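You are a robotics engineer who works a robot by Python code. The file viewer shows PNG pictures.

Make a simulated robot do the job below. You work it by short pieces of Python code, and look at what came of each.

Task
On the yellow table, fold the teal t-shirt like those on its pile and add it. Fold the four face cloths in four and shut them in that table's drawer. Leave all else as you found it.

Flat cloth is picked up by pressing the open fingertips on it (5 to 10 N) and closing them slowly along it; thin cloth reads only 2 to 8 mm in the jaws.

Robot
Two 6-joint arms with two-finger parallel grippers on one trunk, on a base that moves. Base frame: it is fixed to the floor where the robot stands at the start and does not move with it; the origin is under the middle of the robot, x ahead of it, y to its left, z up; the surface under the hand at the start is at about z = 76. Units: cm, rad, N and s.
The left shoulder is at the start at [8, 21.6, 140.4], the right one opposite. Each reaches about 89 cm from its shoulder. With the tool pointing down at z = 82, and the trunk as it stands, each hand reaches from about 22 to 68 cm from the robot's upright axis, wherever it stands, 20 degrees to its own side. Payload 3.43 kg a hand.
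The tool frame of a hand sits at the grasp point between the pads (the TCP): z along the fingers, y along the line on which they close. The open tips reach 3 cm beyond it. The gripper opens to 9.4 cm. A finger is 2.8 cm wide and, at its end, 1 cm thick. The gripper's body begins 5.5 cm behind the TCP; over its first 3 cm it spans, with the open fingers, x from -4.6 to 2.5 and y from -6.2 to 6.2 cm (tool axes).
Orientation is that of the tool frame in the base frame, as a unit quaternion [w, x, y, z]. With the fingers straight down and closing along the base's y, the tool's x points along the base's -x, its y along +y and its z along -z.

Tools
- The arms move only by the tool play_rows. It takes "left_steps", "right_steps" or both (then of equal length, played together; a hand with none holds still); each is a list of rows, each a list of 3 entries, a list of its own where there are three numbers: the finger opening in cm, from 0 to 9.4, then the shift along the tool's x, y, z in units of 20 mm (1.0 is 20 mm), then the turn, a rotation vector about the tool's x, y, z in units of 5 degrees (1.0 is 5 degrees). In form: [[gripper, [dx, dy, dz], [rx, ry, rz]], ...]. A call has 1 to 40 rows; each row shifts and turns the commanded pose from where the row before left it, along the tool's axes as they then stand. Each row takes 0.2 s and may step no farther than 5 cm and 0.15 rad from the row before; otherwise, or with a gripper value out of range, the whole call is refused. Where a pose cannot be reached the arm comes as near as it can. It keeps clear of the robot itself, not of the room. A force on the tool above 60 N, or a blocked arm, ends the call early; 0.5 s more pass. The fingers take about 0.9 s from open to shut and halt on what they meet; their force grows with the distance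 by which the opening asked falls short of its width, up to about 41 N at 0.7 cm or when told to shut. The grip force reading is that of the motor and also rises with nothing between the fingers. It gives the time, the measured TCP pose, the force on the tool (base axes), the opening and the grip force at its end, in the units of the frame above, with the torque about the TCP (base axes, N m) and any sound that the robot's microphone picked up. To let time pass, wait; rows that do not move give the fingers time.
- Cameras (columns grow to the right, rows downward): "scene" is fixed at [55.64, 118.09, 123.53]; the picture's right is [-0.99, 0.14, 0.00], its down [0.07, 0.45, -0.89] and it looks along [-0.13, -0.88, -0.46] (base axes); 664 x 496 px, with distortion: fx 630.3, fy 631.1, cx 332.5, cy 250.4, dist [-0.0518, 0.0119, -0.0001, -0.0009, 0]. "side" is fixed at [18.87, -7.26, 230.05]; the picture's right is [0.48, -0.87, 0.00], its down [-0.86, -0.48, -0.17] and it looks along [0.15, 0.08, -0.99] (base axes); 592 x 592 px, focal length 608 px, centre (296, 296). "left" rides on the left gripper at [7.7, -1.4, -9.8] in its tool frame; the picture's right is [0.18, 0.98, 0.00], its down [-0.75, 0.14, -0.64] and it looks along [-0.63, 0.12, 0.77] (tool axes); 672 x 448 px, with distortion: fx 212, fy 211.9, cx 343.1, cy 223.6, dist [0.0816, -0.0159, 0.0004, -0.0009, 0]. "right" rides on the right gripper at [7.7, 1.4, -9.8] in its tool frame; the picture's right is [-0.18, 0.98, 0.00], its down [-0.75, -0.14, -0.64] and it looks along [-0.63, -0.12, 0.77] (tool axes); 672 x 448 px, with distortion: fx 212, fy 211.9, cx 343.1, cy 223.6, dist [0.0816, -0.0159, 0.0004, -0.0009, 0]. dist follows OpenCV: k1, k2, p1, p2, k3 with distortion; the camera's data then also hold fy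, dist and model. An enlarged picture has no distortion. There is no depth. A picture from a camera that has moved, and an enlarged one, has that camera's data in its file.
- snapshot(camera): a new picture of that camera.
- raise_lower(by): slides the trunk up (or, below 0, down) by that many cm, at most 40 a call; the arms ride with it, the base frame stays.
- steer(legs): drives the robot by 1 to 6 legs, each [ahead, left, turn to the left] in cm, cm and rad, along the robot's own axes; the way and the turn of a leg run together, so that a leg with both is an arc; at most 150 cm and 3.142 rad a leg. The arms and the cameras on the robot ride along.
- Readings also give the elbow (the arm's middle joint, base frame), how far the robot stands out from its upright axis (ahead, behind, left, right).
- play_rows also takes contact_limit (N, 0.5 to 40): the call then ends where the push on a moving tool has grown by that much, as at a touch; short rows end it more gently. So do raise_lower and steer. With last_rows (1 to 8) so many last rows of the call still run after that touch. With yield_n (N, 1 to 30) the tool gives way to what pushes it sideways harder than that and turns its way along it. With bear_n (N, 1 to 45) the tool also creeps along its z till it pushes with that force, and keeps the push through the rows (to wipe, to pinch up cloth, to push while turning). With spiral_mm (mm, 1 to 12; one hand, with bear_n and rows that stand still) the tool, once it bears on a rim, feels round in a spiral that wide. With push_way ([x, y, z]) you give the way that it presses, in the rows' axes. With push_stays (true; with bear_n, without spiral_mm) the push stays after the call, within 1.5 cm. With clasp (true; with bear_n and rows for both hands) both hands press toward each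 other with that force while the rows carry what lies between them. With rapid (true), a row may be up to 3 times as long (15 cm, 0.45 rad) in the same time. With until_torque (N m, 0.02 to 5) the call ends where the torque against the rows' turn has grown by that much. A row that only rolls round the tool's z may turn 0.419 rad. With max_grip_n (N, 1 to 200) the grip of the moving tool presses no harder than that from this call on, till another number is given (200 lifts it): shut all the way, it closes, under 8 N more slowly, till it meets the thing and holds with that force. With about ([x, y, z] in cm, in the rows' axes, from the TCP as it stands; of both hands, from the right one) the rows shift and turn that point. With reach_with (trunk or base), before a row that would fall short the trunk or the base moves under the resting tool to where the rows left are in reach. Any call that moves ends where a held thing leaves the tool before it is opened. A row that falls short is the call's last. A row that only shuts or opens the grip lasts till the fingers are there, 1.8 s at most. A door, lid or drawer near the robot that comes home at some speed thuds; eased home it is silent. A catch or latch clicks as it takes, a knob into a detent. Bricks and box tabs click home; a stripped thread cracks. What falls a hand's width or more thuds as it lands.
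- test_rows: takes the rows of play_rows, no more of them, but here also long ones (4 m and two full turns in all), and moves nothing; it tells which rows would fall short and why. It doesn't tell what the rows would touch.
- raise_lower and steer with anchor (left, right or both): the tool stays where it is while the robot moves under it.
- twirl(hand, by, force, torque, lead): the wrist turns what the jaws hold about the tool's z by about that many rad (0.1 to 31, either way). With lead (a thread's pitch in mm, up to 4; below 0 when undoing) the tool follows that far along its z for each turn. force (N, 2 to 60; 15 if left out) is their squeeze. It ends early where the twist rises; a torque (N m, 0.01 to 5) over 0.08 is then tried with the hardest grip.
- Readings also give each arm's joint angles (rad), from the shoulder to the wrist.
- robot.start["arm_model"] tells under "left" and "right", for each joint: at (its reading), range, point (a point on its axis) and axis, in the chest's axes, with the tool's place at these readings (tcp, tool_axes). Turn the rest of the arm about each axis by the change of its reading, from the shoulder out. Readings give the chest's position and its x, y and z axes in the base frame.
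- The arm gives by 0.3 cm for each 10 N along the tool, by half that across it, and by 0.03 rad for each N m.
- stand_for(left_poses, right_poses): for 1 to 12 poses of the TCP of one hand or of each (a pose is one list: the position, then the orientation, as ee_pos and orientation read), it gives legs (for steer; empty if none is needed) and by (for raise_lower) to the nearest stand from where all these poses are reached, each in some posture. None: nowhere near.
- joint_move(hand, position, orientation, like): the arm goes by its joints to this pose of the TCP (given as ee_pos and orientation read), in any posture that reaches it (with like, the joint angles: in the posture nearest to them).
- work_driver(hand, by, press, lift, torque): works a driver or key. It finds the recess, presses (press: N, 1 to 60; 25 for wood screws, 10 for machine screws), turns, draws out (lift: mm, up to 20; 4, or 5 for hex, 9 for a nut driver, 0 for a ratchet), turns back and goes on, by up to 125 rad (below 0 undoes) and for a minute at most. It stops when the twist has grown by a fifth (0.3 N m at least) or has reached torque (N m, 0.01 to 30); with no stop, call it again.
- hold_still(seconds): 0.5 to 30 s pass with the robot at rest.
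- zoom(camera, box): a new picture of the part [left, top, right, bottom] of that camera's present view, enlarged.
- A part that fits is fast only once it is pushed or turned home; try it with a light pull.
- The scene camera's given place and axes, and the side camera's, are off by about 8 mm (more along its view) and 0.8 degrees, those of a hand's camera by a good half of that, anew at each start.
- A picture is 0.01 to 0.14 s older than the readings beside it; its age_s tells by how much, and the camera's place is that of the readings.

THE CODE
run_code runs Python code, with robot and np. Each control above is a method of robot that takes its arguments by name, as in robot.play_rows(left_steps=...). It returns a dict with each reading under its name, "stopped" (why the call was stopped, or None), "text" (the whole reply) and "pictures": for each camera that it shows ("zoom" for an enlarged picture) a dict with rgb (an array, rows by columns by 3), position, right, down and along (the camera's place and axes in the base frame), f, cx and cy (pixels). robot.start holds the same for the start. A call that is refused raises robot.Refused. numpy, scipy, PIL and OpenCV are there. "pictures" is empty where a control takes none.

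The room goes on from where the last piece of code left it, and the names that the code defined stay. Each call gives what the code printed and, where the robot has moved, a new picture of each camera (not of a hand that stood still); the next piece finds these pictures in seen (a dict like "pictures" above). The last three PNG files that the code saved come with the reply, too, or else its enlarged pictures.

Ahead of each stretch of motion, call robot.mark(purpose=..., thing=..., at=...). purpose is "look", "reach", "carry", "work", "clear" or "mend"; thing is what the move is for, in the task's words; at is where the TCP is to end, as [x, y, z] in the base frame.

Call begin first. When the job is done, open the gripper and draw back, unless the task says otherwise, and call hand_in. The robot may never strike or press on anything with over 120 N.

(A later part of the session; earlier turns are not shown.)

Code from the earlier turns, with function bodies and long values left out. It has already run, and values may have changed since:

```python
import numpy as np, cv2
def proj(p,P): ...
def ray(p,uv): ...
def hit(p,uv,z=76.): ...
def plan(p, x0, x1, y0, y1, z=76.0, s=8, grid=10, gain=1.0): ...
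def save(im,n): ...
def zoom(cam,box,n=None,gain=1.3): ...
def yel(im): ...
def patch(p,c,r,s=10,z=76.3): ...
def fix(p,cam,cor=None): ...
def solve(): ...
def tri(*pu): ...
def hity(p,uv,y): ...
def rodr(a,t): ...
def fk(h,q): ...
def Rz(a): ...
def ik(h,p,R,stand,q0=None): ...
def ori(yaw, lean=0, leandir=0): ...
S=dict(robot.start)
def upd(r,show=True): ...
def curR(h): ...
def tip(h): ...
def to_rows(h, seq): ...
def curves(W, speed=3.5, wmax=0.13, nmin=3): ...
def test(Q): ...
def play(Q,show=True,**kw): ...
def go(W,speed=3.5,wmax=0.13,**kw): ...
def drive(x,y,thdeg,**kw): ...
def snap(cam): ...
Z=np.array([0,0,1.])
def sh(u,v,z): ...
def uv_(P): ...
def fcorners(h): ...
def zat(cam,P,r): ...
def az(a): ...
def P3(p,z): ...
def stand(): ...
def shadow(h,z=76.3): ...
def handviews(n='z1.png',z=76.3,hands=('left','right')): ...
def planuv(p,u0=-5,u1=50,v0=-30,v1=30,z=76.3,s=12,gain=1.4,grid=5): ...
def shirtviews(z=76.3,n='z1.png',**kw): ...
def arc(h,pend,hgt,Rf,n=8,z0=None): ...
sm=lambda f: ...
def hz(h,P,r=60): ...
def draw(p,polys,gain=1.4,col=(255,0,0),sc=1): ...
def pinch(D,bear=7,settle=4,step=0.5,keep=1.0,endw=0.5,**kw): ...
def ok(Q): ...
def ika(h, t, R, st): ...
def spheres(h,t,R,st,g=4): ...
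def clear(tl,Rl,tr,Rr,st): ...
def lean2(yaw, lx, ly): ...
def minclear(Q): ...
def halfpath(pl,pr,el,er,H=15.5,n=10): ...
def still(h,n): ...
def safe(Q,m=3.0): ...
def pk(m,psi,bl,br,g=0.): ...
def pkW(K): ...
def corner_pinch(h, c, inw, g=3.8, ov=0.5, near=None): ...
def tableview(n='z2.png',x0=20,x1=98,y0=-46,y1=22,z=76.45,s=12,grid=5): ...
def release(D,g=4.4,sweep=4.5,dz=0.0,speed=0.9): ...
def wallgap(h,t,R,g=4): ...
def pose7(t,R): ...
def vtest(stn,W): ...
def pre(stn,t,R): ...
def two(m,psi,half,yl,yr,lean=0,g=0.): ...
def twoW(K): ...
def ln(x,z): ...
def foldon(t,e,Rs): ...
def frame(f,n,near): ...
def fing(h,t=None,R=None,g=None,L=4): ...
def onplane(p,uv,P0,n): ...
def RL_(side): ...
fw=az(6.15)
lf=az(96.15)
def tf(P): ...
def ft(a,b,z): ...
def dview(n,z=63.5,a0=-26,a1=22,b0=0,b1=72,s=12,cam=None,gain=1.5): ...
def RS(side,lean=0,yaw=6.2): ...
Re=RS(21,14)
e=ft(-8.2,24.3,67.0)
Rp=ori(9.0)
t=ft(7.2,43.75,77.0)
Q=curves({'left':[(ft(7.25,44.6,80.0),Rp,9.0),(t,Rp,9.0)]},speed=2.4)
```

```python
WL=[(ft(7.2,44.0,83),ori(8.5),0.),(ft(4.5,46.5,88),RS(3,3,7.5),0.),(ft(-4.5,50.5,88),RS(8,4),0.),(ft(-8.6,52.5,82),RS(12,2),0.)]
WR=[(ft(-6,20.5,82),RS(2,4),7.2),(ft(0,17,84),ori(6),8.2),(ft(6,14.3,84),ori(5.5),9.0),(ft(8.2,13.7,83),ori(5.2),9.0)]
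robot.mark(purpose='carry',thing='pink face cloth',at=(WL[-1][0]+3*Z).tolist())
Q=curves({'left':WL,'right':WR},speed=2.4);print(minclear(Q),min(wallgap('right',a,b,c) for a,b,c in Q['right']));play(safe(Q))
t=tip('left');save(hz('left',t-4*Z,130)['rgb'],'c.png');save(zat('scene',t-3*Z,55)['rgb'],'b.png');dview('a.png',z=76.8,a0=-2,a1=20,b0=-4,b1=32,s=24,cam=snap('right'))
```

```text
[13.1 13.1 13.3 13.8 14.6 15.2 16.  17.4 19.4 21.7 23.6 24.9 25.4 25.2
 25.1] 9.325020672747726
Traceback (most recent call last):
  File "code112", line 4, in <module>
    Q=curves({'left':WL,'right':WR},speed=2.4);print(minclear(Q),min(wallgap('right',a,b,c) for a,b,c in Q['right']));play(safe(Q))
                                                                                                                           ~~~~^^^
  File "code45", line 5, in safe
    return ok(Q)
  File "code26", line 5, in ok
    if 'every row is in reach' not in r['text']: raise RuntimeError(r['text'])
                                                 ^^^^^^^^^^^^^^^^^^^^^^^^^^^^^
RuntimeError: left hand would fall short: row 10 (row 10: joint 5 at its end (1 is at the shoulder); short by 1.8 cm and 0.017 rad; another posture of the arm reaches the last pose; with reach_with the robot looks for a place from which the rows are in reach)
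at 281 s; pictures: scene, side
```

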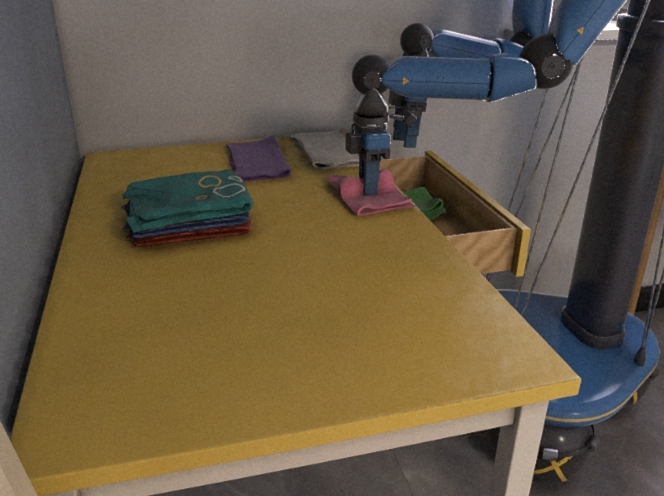

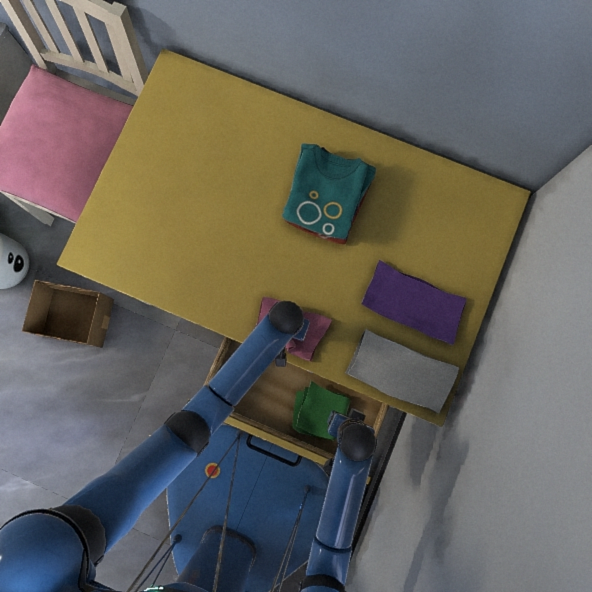

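```python
WL=[(ft(7.2,44.0,83),ori(8.5,2,6),0.),(ft(4.5,46.5,87.5),RS(3,7,7.5),0.),(ft(-4.5,50.5,87.3),RS(8,10),0.),(ft(-8.6,52.5,81.5),RS(12,4),0.)]
robot.mark(purpose='carry',thing='pink face cloth',at=(WL[-1][0]+3*Z).tolist())
Q=curves({'left':WL},speed=2.4);print(minclear(Q));play(safe(Q))
t=tip('left');save(hz('left',t-4*Z,130)['rgb'],'c.png');save(zat('scene',t-3*Z,55)['rgb'],'b.png');save(zat('side',t-4*Z,45)['rgb'],'a.png')
```

```text
[13.1 13.3 13.7 14.3 15.2 16.1 16.2 15.8 15.5 15.4 15.6 15.5 15.4 15.4
 15.4]
t 284.8 stop None base [-23.3, -10.45, 0.111] chest [-23.44, -10.28, 134.8]
  left tip [14.22  9.68 81.11] F [-0.1, 0.3, 0.6] w 1.19 gf 37.0 q [-0.34, -0.091, 0.0, 1.957, -0.23, -1.864, 0.269] elb [-17.5, 11.9, 98.4]
  right tip [ 18.06 -20.94  79.07] F [1.2, -0.6, 0.2] w 6.47 gf 0.0 q [-0.164, -0.148, 0.0, 1.96, 0.052, -1.693, 0.18] elb [-14.9, -31.3, 98.4]
  > left joints allow a turn about the tool's z of: [3.142, -2.618]
  > stops so far: 1
at 285 s; pictures: scene, left, side, c.png, b.png, a.png
```

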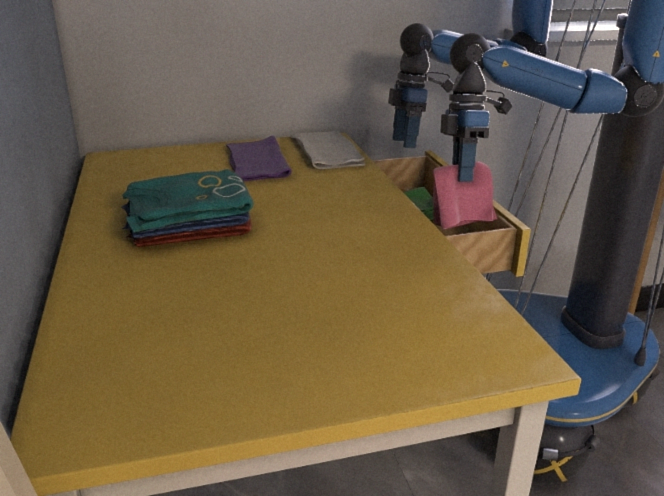

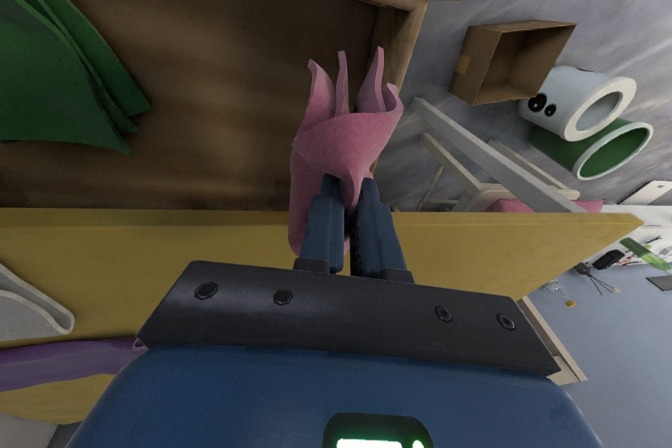

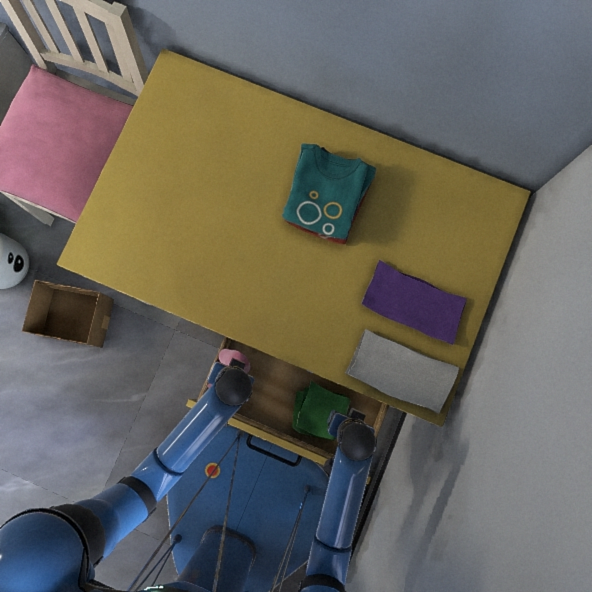

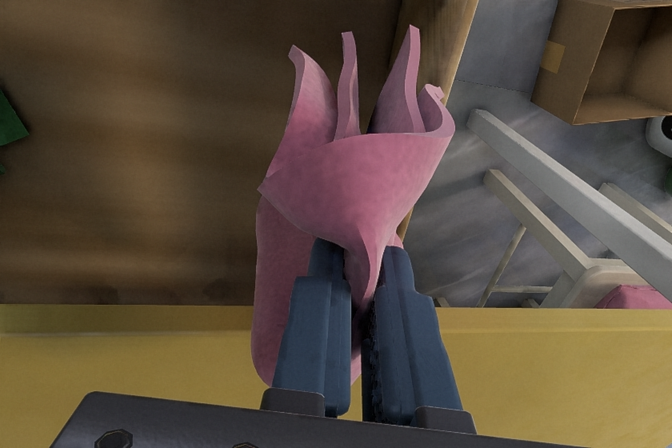

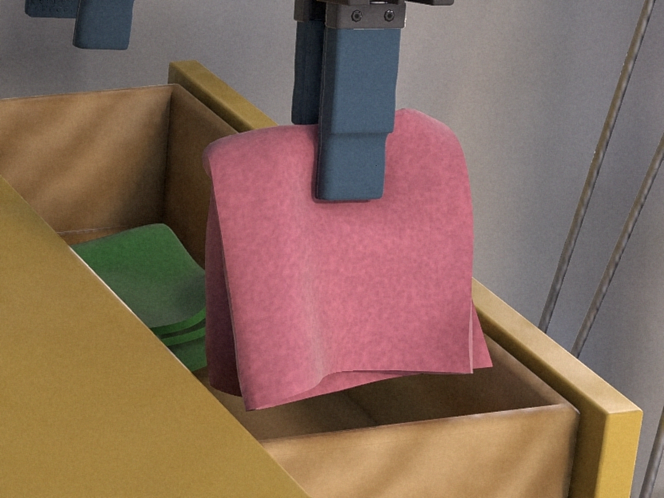

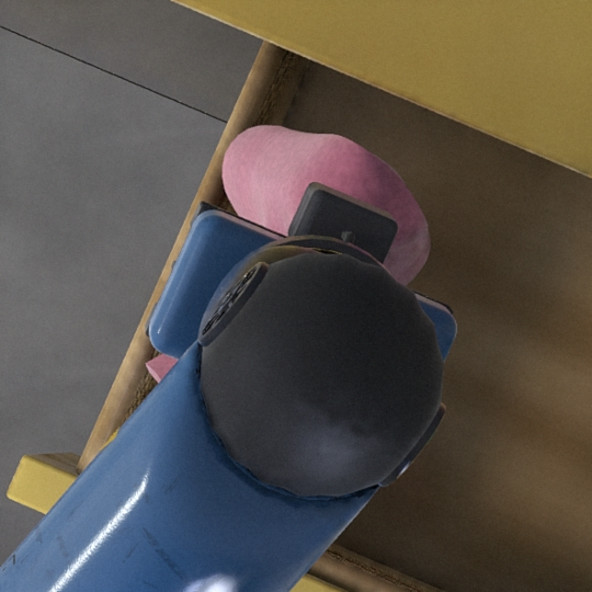

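```python
t=tip('left');pl=hz('left',t-4*Z,130);pc=zat('scene',t-3*Z,55)
print(tf(t),'outer left',tf(tri((pl,(437,90)),(pc,(472,372)))[0]),'inner left',tf(tri((pl,(413,27)),(pc,(492,366)))[0]))
WL=[(ft(-8.6,51.2,76.5),RS(14,2),0.),(ft(-8.6,51.0,72.9),RS(17,1),0.),(ft(-8.6,48.6,71.6),RS(21,0),0.),(ft(-8.6,45.3,70.2),RS(26,0),0.)]
WR=[(ft(-6,20.5,82),RS(2,4),7.2),(ft(0,17,84),ori(6),8.2),(ft(6,14.3,84),ori(5.5),9.0),(ft(8.2,13.7,83),ori(5.2),9.0)]
Q2=curves({'left':WL+[(ft(-8.6,43.5,67),RS(32,0),0.),(ft(-8.6,40,72),RS(25,0),4.)],'right':WR+[WR[-1]]*2},speed=2.4);print(minclear(Q2));safe(Q2)
robot.mark(purpose='carry',thing='pink face cloth',at=(ft(-8.6,43.5,67)-3*RS(32)[:,2]).tolist())
Q=curves({'left':WL,'right':WR},speed=2.2);play(safe(Q))
t=tip('left');save(hz('left',t-3*Z+2*lf,130)['rgb'],'c.png');save(zat('scene',t-2*Z,55)['rgb'],'b.png');dview('a.png',z=64.5,a1=4,b0=20,b1=62,s=20)
```

```text
[-8.79 52.62 81.11] outer left [-13.67  57.13  73.86] inner left [-15.58  55.53  73.23]
[15.2 15.  15.6 15.7 16.5 17.7 18.6 19.3 18.9 16.9 14.8 14.  13.2 12.
 11.1 10.7]
t 288.1 stop None base [-23.3, -10.45, 0.111] chest [-23.44, -10.28, 134.8]
  left tip [15.23  2.34 70.17] F [-1.6, 1.1, 0.7] w 1.19 gf 37.0 q [-0.635, 0.138, 0.0, 1.293, -0.363, -1.705, 0.637] elb [-10.4, 7.7, 99.4]
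  right tip [ 35.38 -27.14  82.89] F [0.2, -1.6, 0.8] w 8.95 gf 0.0 q [0.03, 0.382, 0.0, 1.426, -0.002, -1.806, -0.014] elb [3.7, -29.6, 102.6]
  > left joints allow a turn about the tool's z of: [3.491, -2.269]
  > right joints allow a turn about the tool's z of: [2.967, -2.967]
  > stops so far: 1
at 288 s; pictures: scene, right, left, side, c.png, b.png, a.png
```

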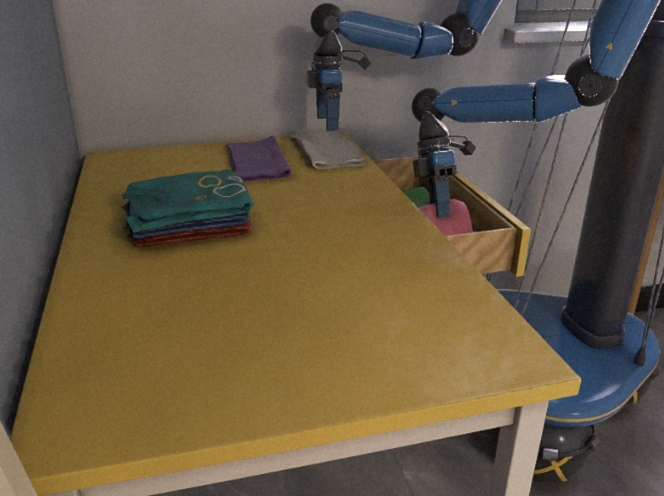

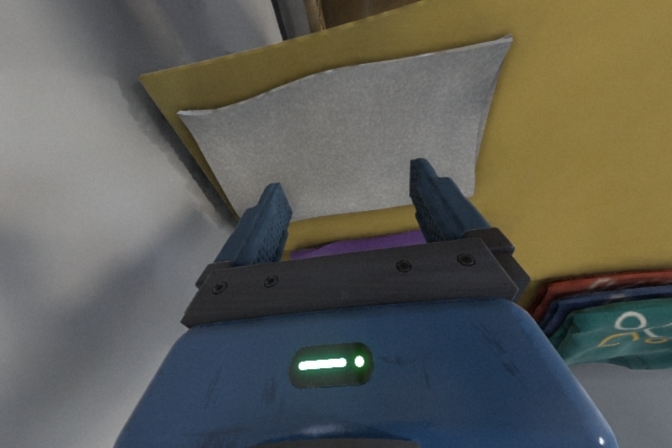

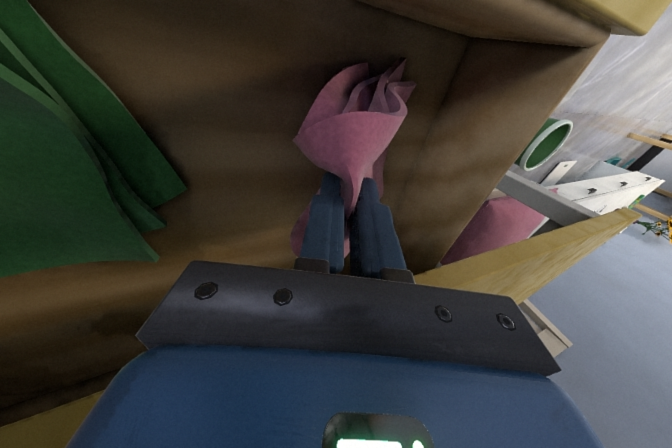

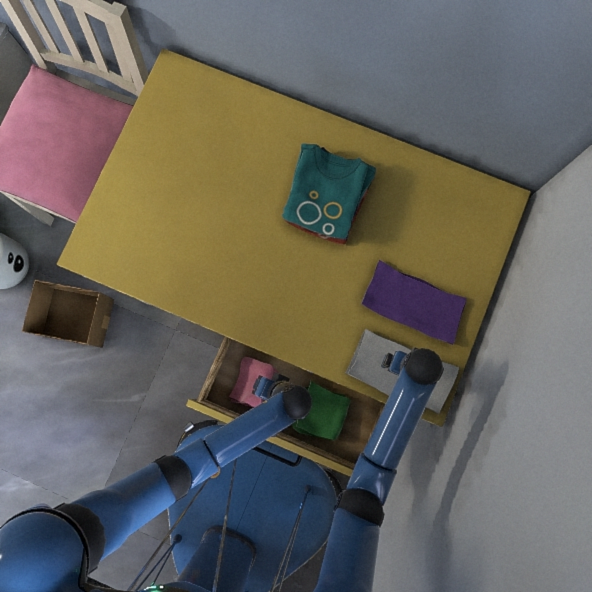

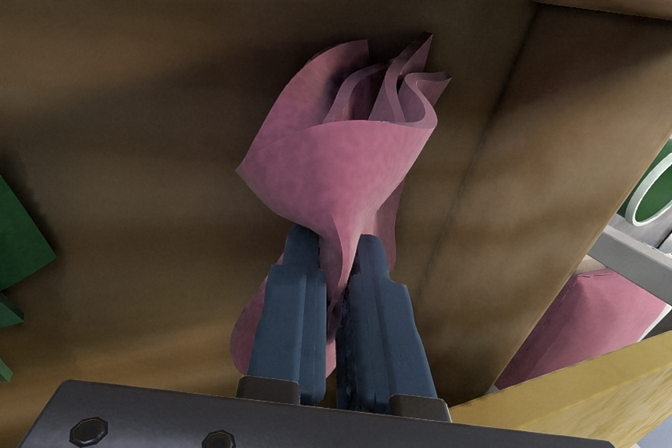

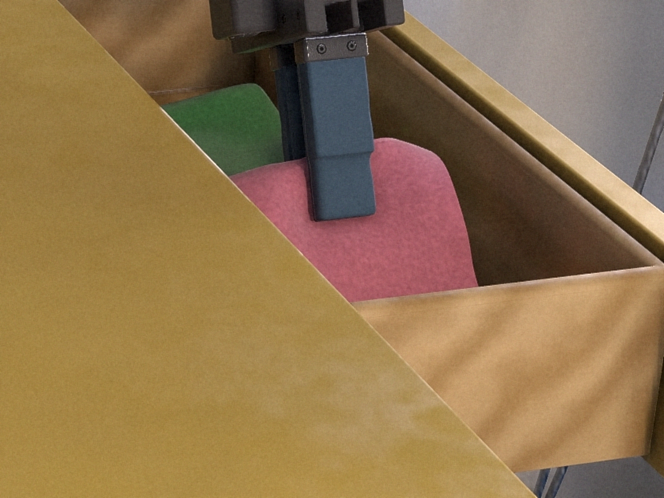

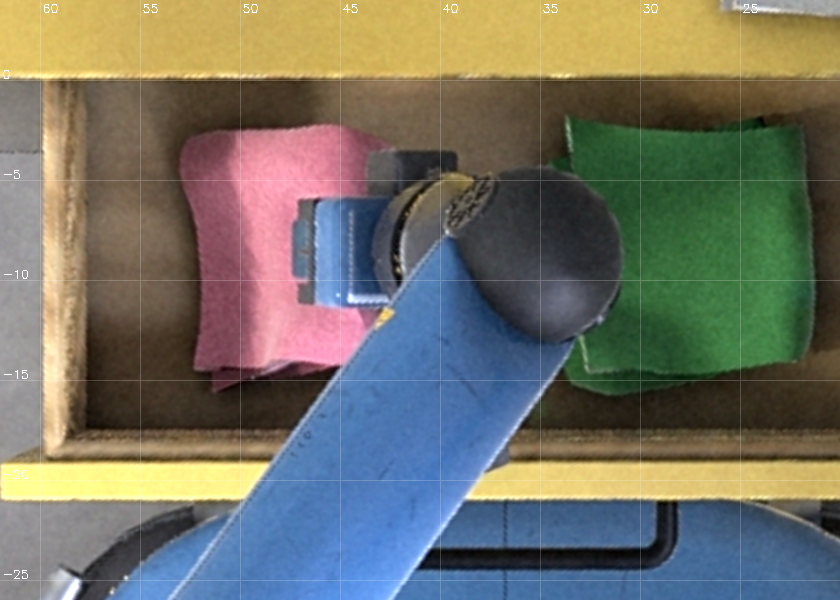

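```python
t=tip('left');pl=hz('left',t-3*Z+2*lf,130)
for nm,uv,z in(('bottom',(368,40),64.3),('inner',(431,33),65.2),('top',(451,77),66.0)): print(nm,tf(hit(pl,uv,z)))
print(tf(t))
```

```text
bottom [-15.01  48.67  64.3 ]
inner [-15.7   51.01  65.2 ]
top [-14.42  52.11  66.  ]
[-8.57 45.22 70.17]
at 288 s; pictures: 589_zoom.png
```

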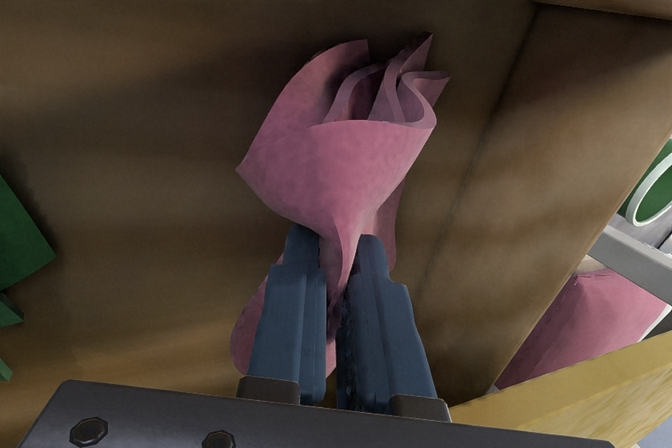

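```python
Re=RS(40,0);e=ft(-8.6,42.2,66.7)
Q=curves({'left':[(ft(-8.6,43.3,68.5),RS(34,0),0.),(e,Re,0.)]},speed=1.4);print(minclear(Q));play(safe(Q),show=False)
t=tip('left');save(hz('left',t-1*Z+3*lf,130)['rgb'],'b.png')
robot.mark(purpose='clear',thing='pink face cloth',at=(ft(-8.6,42,82)).tolist())
Q=curves({'left':[(e-1.5*lf+1.2*Z,RS(38,0),3.6),(e-4.0*lf+4.0*Z,RS(30,0),4.0),(e-2*lf+12*Z,RS(10,0),4.0)]},speed=1.8)
Q={'left':[(e,Re,3.0)]+[(a,b,max(c,3.0)) for a,b,c in Q['left']]}
print(minclear(Q));play(safe(Q))
t=ft(-8.5,42,65);save(hz('left',t,140)['rgb'],'c.png');dview('a.png',z=65.5,a1=4,b0=18,b1=60,s=20)
```

```text
[14.8 13.6 12.5 12.  12.  12.1]
[12.  11.6 10.5  9.2  8.4  8.8  9.7 10.4 11.9 13.4 14. ]
t 292.8 stop None base [-23.3, -10.45, 0.111] chest [-23.43, -10.3, 134.8]
  left tip [15.75 -2.69 78.71] F [-0.9, -1.4, -0.8] w 3.96 gf 0.1 q [-0.614, 0.093, 0.0, 1.682, -0.154, -1.874, 0.578] elb [-11.7, 8.6, 99.1]
  right tip [ 35.33 -27.16  82.91] F [0.2, -1.0, 1.0] w 8.95 gf 0.0 q [0.03, 0.38, 0.0, 1.429, -0.002, -1.808, -0.014] elb [3.6, -29.6, 102.5]
  > left joints allow a turn about the tool's z of: [3.491, -2.269]
  > stops so far: 1
at 293 s; pictures: scene, left, side, b.png, c.png, a.png
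```

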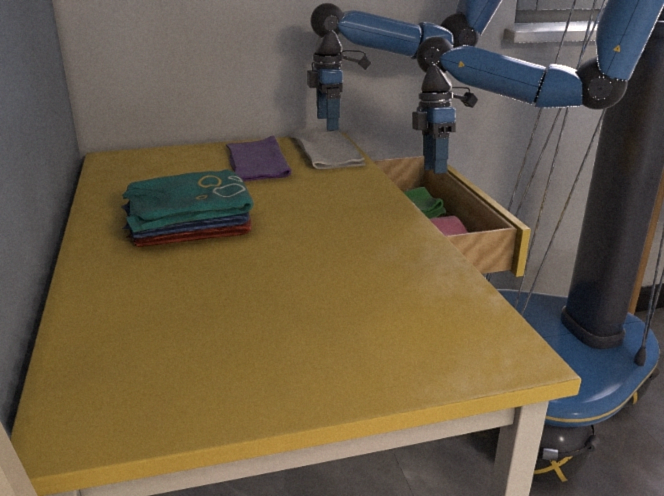

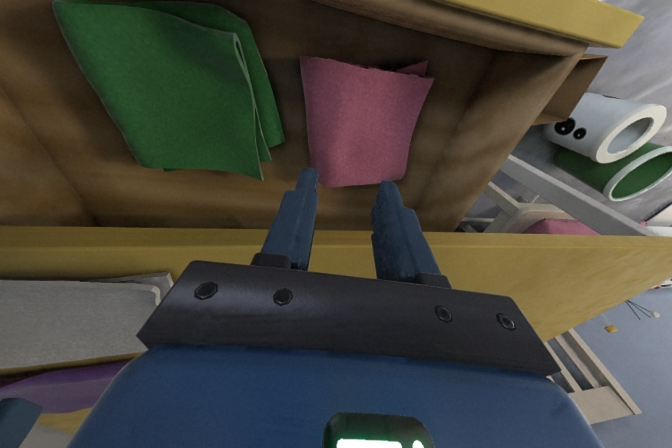

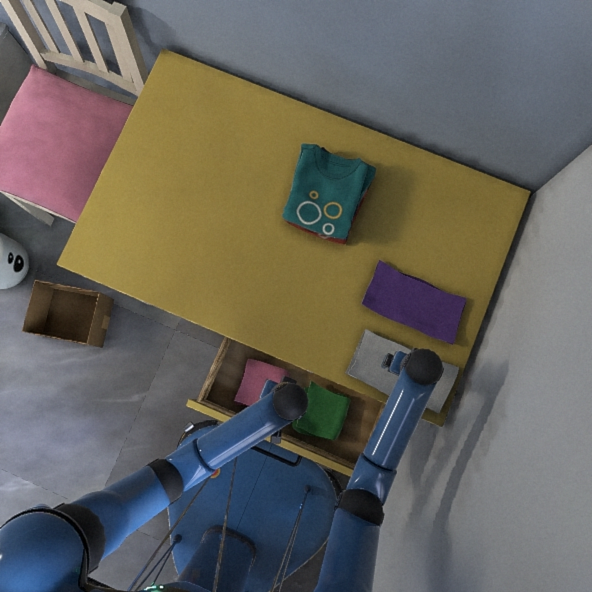

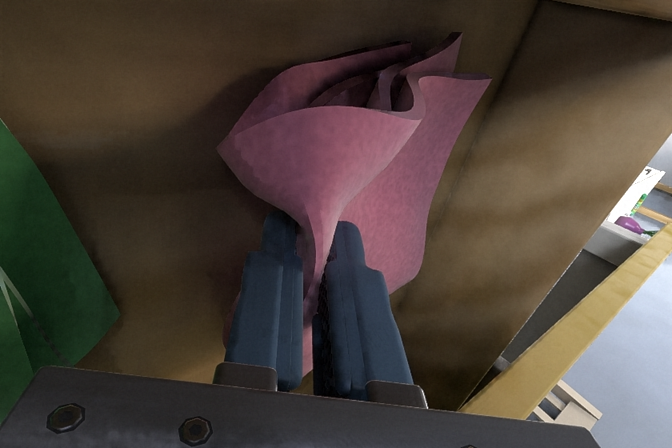

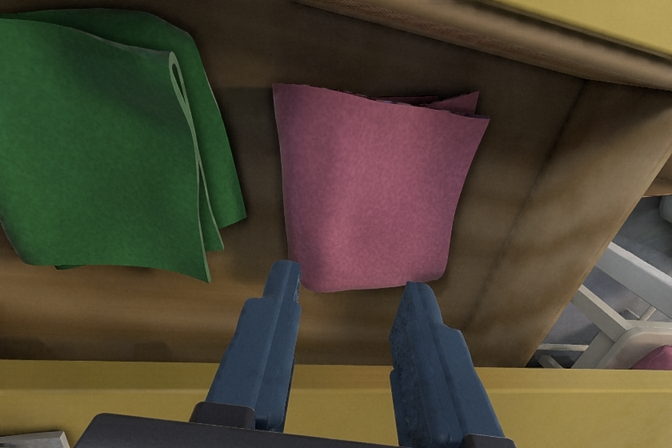

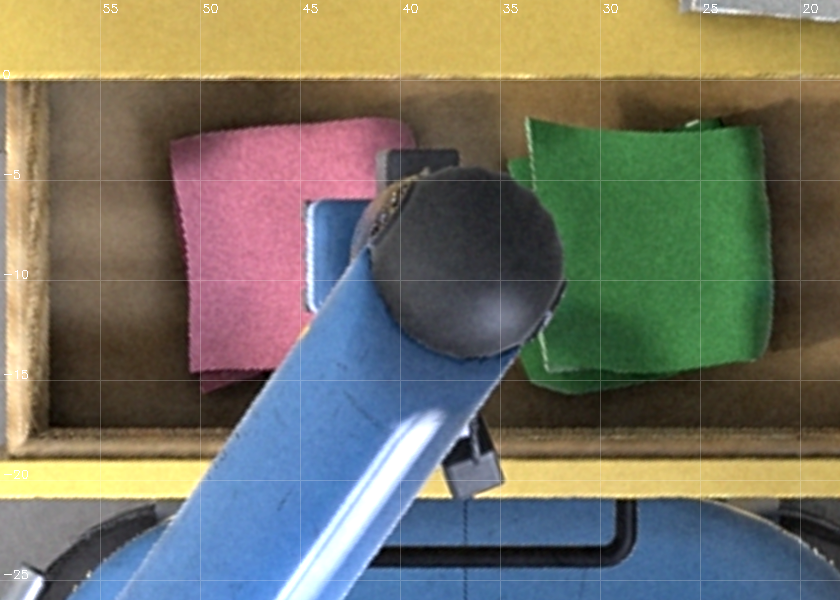

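```python
g1=hz('left',ft(-7,33,65),62);g2=zat('side',ft(-8.5,30,65),32);g3=zat('scene',ft(-10,32,65.5),42)
save(np.clip(g1['rgb']*2.0,0,255).astype(np.uint8),'a.png');save(np.clip(g2['rgb']*1.8,0,255).astype(np.uint8),'b.png');save(np.clip(g3['rgb']*1.5,0,255).astype(np.uint8),'c.png')
```

```text
at 293 s; pictures: a.png, b.png, c.png
```

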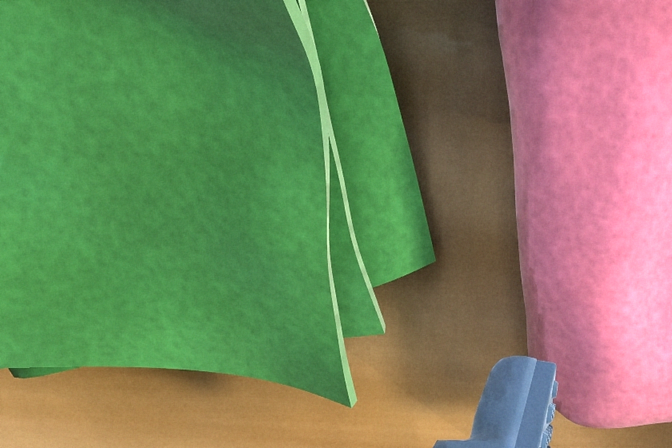

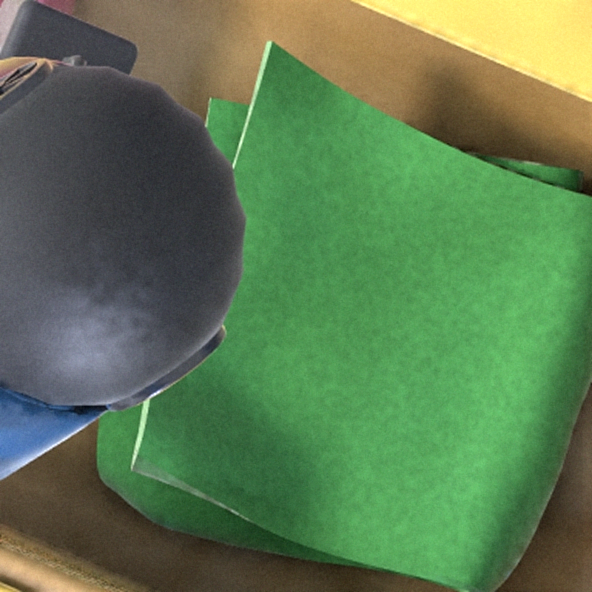

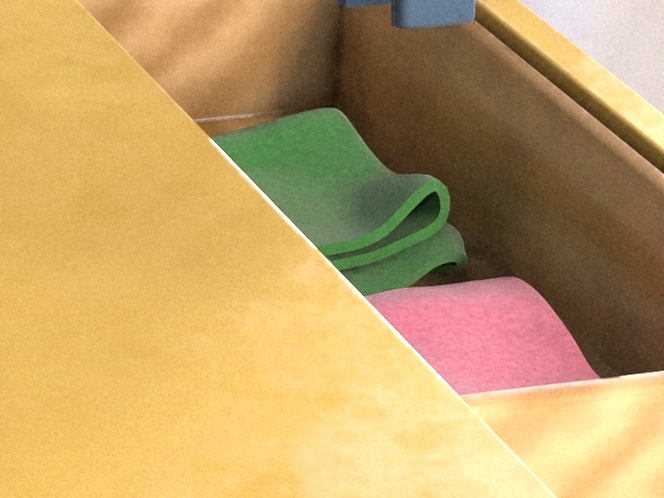

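```python
L1,r1=tri((g1,(353,404)),(g2,(269,42)));L2,r2=tri((g1,(384,331)),(g2,(210,99)));print(tf(L1),r1,tf(L2),r2)
print('L3',tf(hit(g1,(436,261),65.0)),tf(hit(g1,(436,261),64.6)))
print('tube top',tf(tri((g3,(443,188)),(g2,(135,467)))[0]),tri((g3,(443,188)),(g2,(135,467)))[1])
print('lower tube',tf(tri((g3,(464,258)),(g2,(112,495)))[0]))
```

```text
[-1.96 33.6  66.79] [0.027673959247923405, 0.027673959247921515] [-4.09 34.53 65.77] [0.023794028251129584, 0.02379402825113142]
L3 [-6.23 36.06 65.  ] [-6.08 36.06 64.6 ]
tube top [-14.3   32.53  68.01] [0.06527328585487029, 0.06527328585487246]
lower tube [-15.4   32.77  65.  ]
at 293 s; pictures: none, as the robot has not moved
```

```python
Rt=ori(-83.85,5,186.15);tt=ft(-12.9,31.0,66.4)
robot.mark(purpose='mend',thing='green face cloth',at=(tt+3*Z).tolist())
Q=curves({'left':[(ft(-10.5,34.5,77.5),ori(-55,0,0),4.2),(tt-3.8*Rt[:,2],Rt,4.2)]},speed=2.6,wmax=0.14)
print(minclear(Q));safe(curves({'left':[(ft(-10.5,34.5,77.5),ori(-55,0,0),4.2),(tt,Rt,4.2),(ft(-15.3,31,71),ori(-75,8,186),0.)]}));play(safe(Q))
g1=hz('left',ft(-10,32,66),120);save(draw(g1,fing('left',tt,Rt),gain=1.9),'a.png')
g3=zat('scene',ft(-11,32,67),42);save(draw(g3,fing('left',tt,Rt),gain=1.5),'c.png')
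```

```text
[13.8 13.7 13.5 13.3 13.1 12.9 12.7 12.4 12.1 11.6 11.2 11.  11.1 11.2]
t 296.1 stop None base [-23.3, -10.45, 0.111] chest [-23.44, -10.28, 134.8]
  left tip [ 12.85 -12.15  70.19] F [-1.7, 0.6, 0.5] w 4.27 gf 0.1 q [-0.738, 0.15, 0.0, 1.351, 0.061, -1.564, -0.833] elb [-10.5, 6.7, 99.5]
  right tip [ 35.33 -27.15  82.91] F [0.1, -1.0, 1.0] w 8.95 gf 0.2 q [0.03, 0.38, 0.0, 1.429, -0.002, -1.808, -0.014] elb [3.6, -29.6, 102.5]
  > left joints allow a turn about the tool's z of: [2.094, -3.84]
  > stops so far: 1
at 296 s; pictures: scene, left, side, a.png, c.png
```

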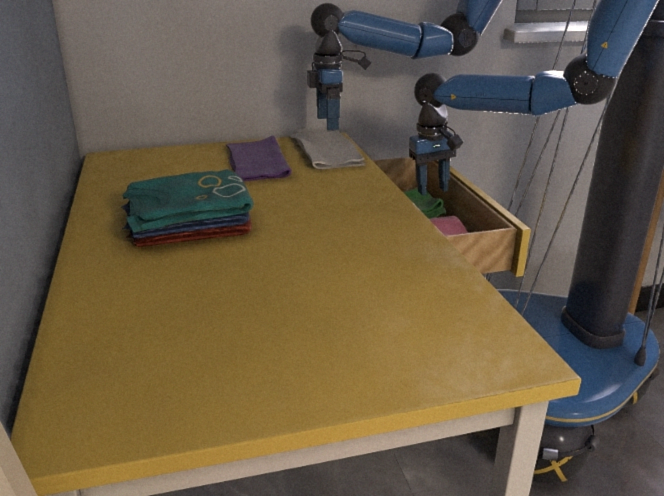

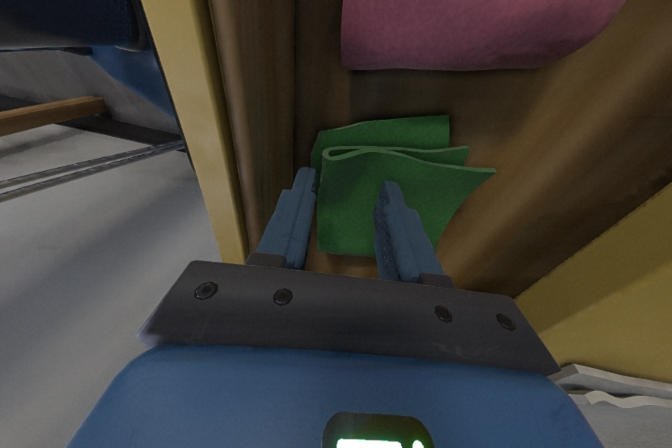

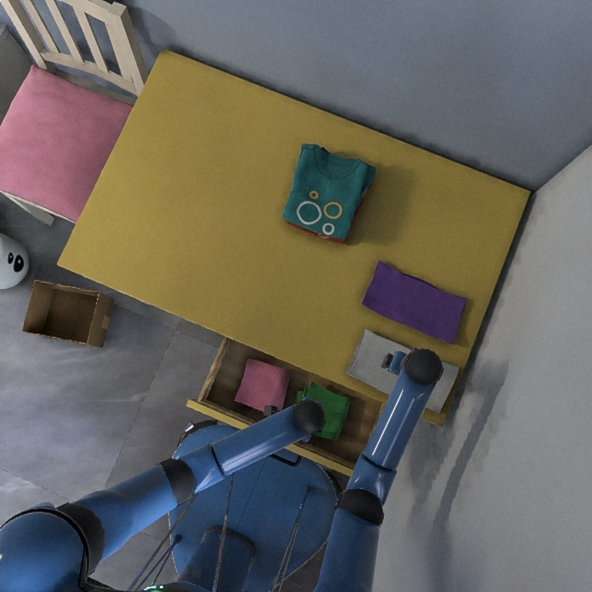

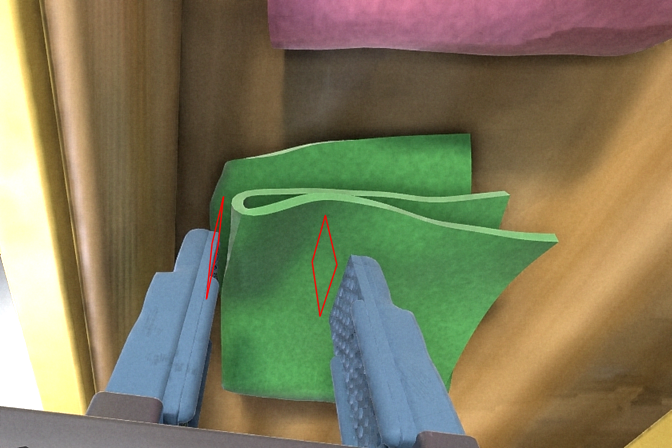

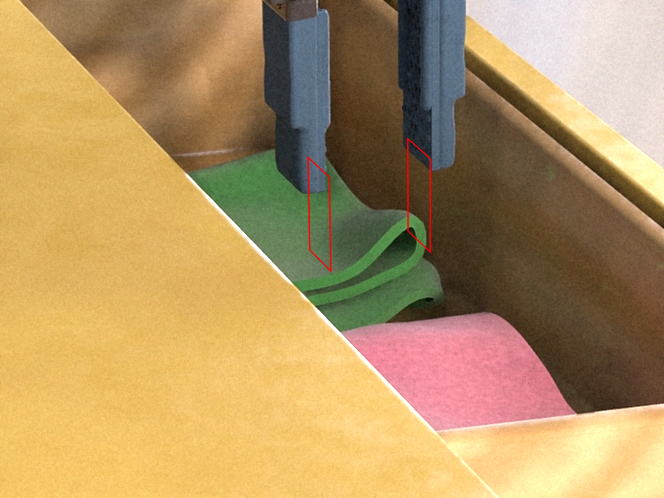

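```python
tt=ft(-12.85,31.0,66.3)
Q=curves({'left':[(tt,Rt,4.2)]},speed=1.6)
for g in(3.5,2.8,2.1,1.4,0.,0.,0.): Q['left'].append((tt-fw*0.6*(4.2-max(g,0.7))/2,Rt,g))
play(safe(Q))
g1=hz('left',ft(-10,32,66),120);save(draw(g1,[],gain=1.9),'a.png')
if S['left_gripper_width']>0.3:
    play(safe(curves({'left':[(ft(-14.4,30.7,69.0),ori(-80,7,186),0.),(ft(-15.2,30.4,70.6),ori(-75,9,186),0.)]},speed=1.3)))
g1=hz('left',ft(-10,32,66),120);save(draw(g1,[],gain=1.9),'b.png')
g3=zat('scene',ft(-11,32,67),42);save(draw(g3,[],gain=1.5),'c.png')
```

```text
t 298.6 stop None base [-23.3, -10.45, 0.111] chest [-23.45, -10.29, 134.8]
  left tip [ 11.38 -12.43  66.3 ] F [1.8, -0.1, 0.8] w 0.79 gf 17.1 q [-0.766, 0.15, 0.0, 1.225, 0.061, -1.438, -0.812] elb [-10.7, 6.4, 99.5]
  right tip [ 35.32 -27.16  82.92] F [0.0, -1.0, 1.0] w 8.95 gf 0.1 q [0.03, 0.38, 0.0, 1.429, -0.002, -1.808, -0.014] elb [3.6, -29.6, 102.5]
  > left joints allow a turn about the tool's z of: [2.094, -3.665]
  > stops so far: 1
t 300.4 stop None base [-23.3, -10.45, 0.111] chest [-23.43, -10.3, 134.8]
  left tip [ 10.27 -13.11  70.59] F [-0.6, 1.1, -0.8] w 0.77 gf 16.0 q [-0.77, 0.145, 0.0, 1.363, 0.106, -1.627, -0.649] elb [-10.8, 6.5, 99.5]
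  right tip [ 35.34 -27.16  82.91] F [0.0, -1.0, 1.0] w 8.95 gf 0.1 q [0.03, 0.38, 0.0, 1.429, -0.002, -1.808, -0.014] elb [3.6, -29.6, 102.5]
  > left joints allow a turn about the tool's z of: [2.269, -3.665]
  > stops so far: 1
at 300 s; pictures: scene, left, side, a.png, b.png, c.png
```

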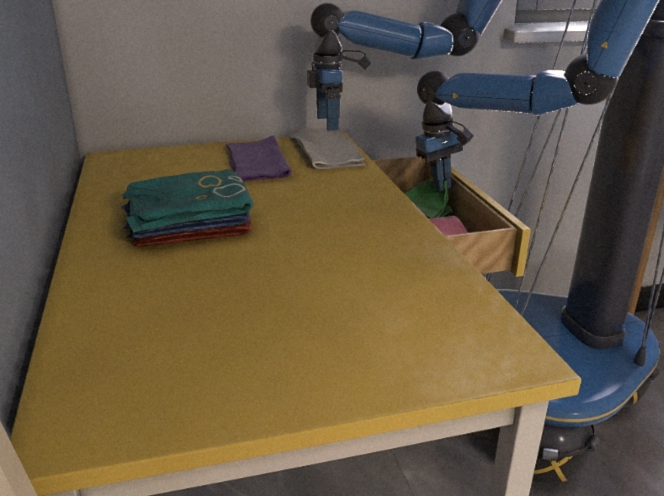

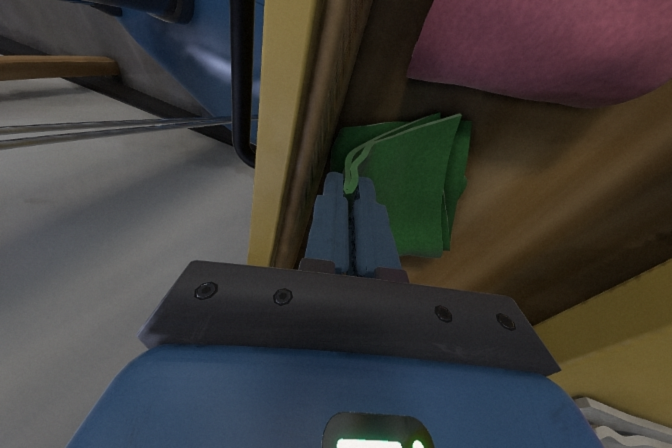

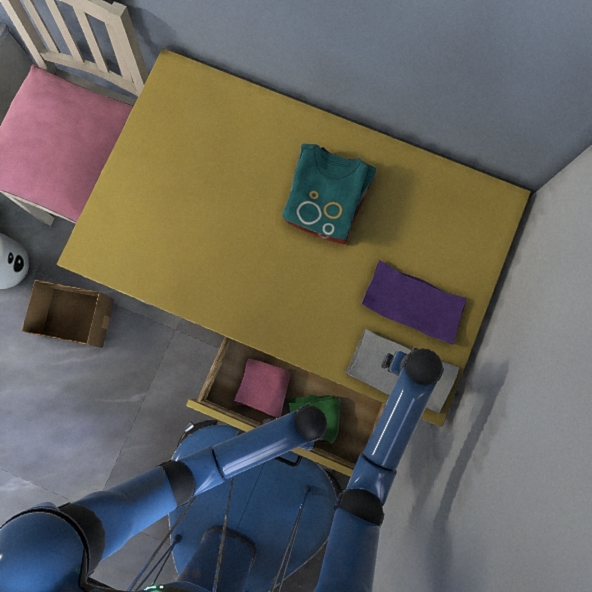

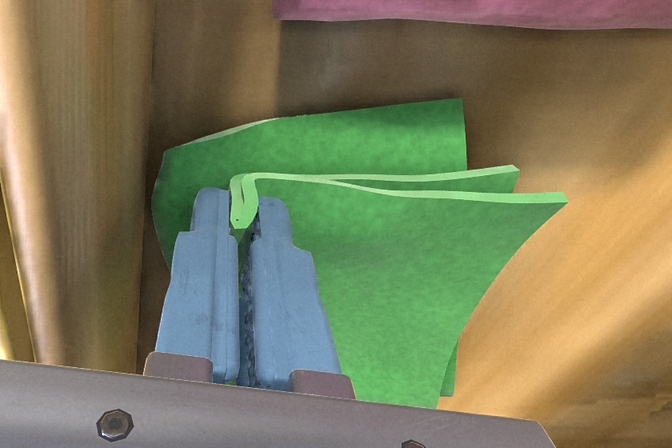

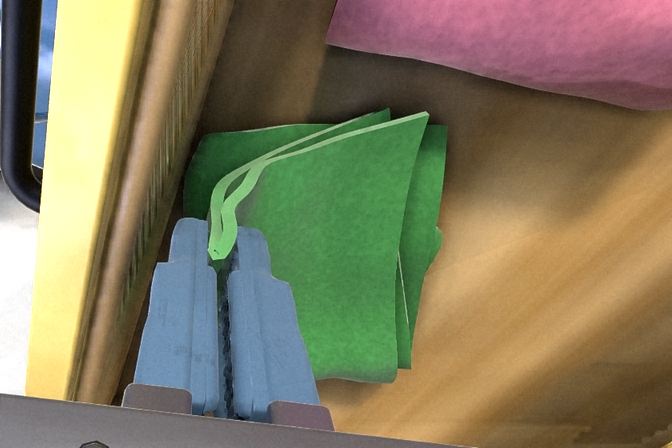

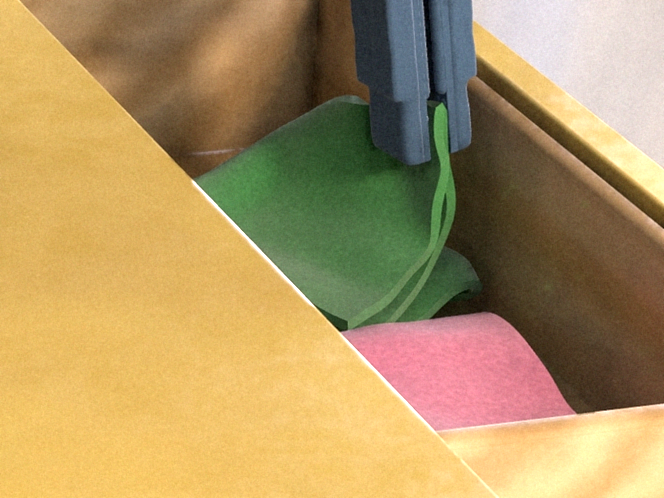

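```python
for nm,uv,z in(('L3',(446,126),64.9),('lower tube',(204,135),65.2),('lower tube side',(184,190),65.2),('L1',(427,114),65.7),('L2',(388,109),65.3),('ridge far',(396,380),66.3)): print(nm,tf(hit(g1,uv,z)))
print('wall',tf(hit(g1,(215,65),64.0)),tf(tip('left')))
dview('a.png',z=65.3,a1=4,b0=12,b1=54,s=20)
```

```text
L3 [-8.29 36.35 64.9 ]
lower tube [-16.98  32.67  65.2 ]
lower tube side [-17.07  30.13  65.2 ]
L1 [-9.47 36.5  65.7 ]
L2 [-10.73  36.12  65.3 ]
ridge far [-3.21 25.17 66.3 ]
wall [-17.52  35.02  64.  ] [-15.16  30.39  70.59]
at 300 s; pictures: a.png
```

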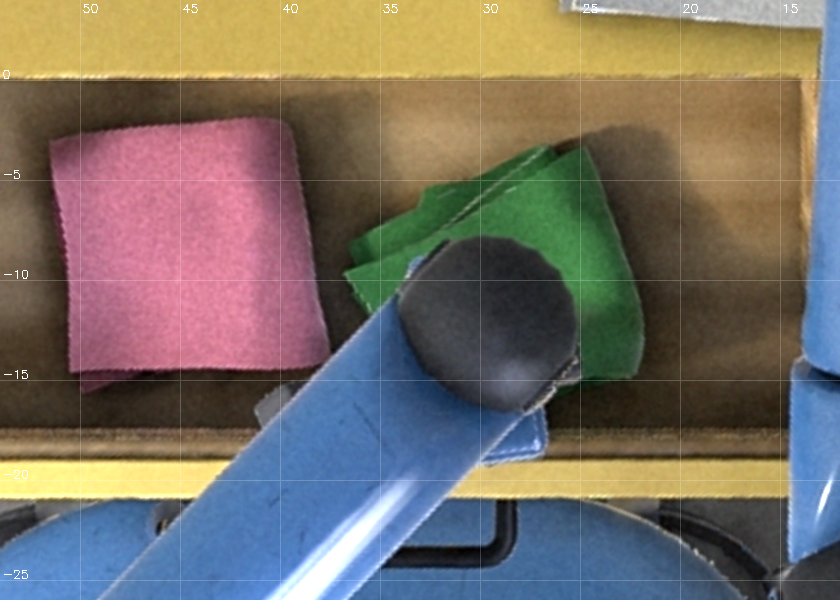

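```python
W=[(ft(-14,28.5,76),ori(-78,0,6),0.),(ft(-12,28,85),ori(-82,12,6),0.),(ft(-10,31,95),ori(-84,26,6),0.)]
robot.mark(purpose='mend',thing='green face cloth',at=(W[-1][0]-3*W[-1][1][:,2]).tolist())
Q=curves({'left':W},speed=2.4);print(minclear(Q));play(safe(Q))
t=tip('left');save(np.clip(hz('left',t-10*Z,130)['rgb']*1.5,0,255).astype(np.uint8),'c.png');save(zat('scene',t-13*Z,90)['rgb'],'b.png');save(zat('side',t-12*Z,60)['rgb'],'a.png')
```

```text
[9.6 8.  6.4 5.6 5.1 5.1 4.9 4.8 4.3 4.5 5.2 6.  6.3]
t 303.5 stop None base [-23.3, -10.45, 0.111] chest [-23.43, -10.3, 134.8]
  left tip [ 15.24 -11.88  95.01] F [1.0, 0.2, -1.3] w 0.77 gf 15.3 q [-0.939, 0.084, 0.0, 2.168, -0.389, -1.941, -0.834] elb [-13.3, 7.0, 99.0]
  right tip [ 35.33 -27.16  82.9 ] F [0.1, -1.0, 0.9] w 8.95 gf 0.1 q [0.03, 0.38, 0.0, 1.429, -0.002, -1.808, -0.014] elb [3.6, -29.6, 102.5]
  > left joints allow a turn about the tool's z of: [2.094, -3.84]
  > stops so far: 1
at 304 s; pictures: scene, left, side, c.png, b.png, a.png
```

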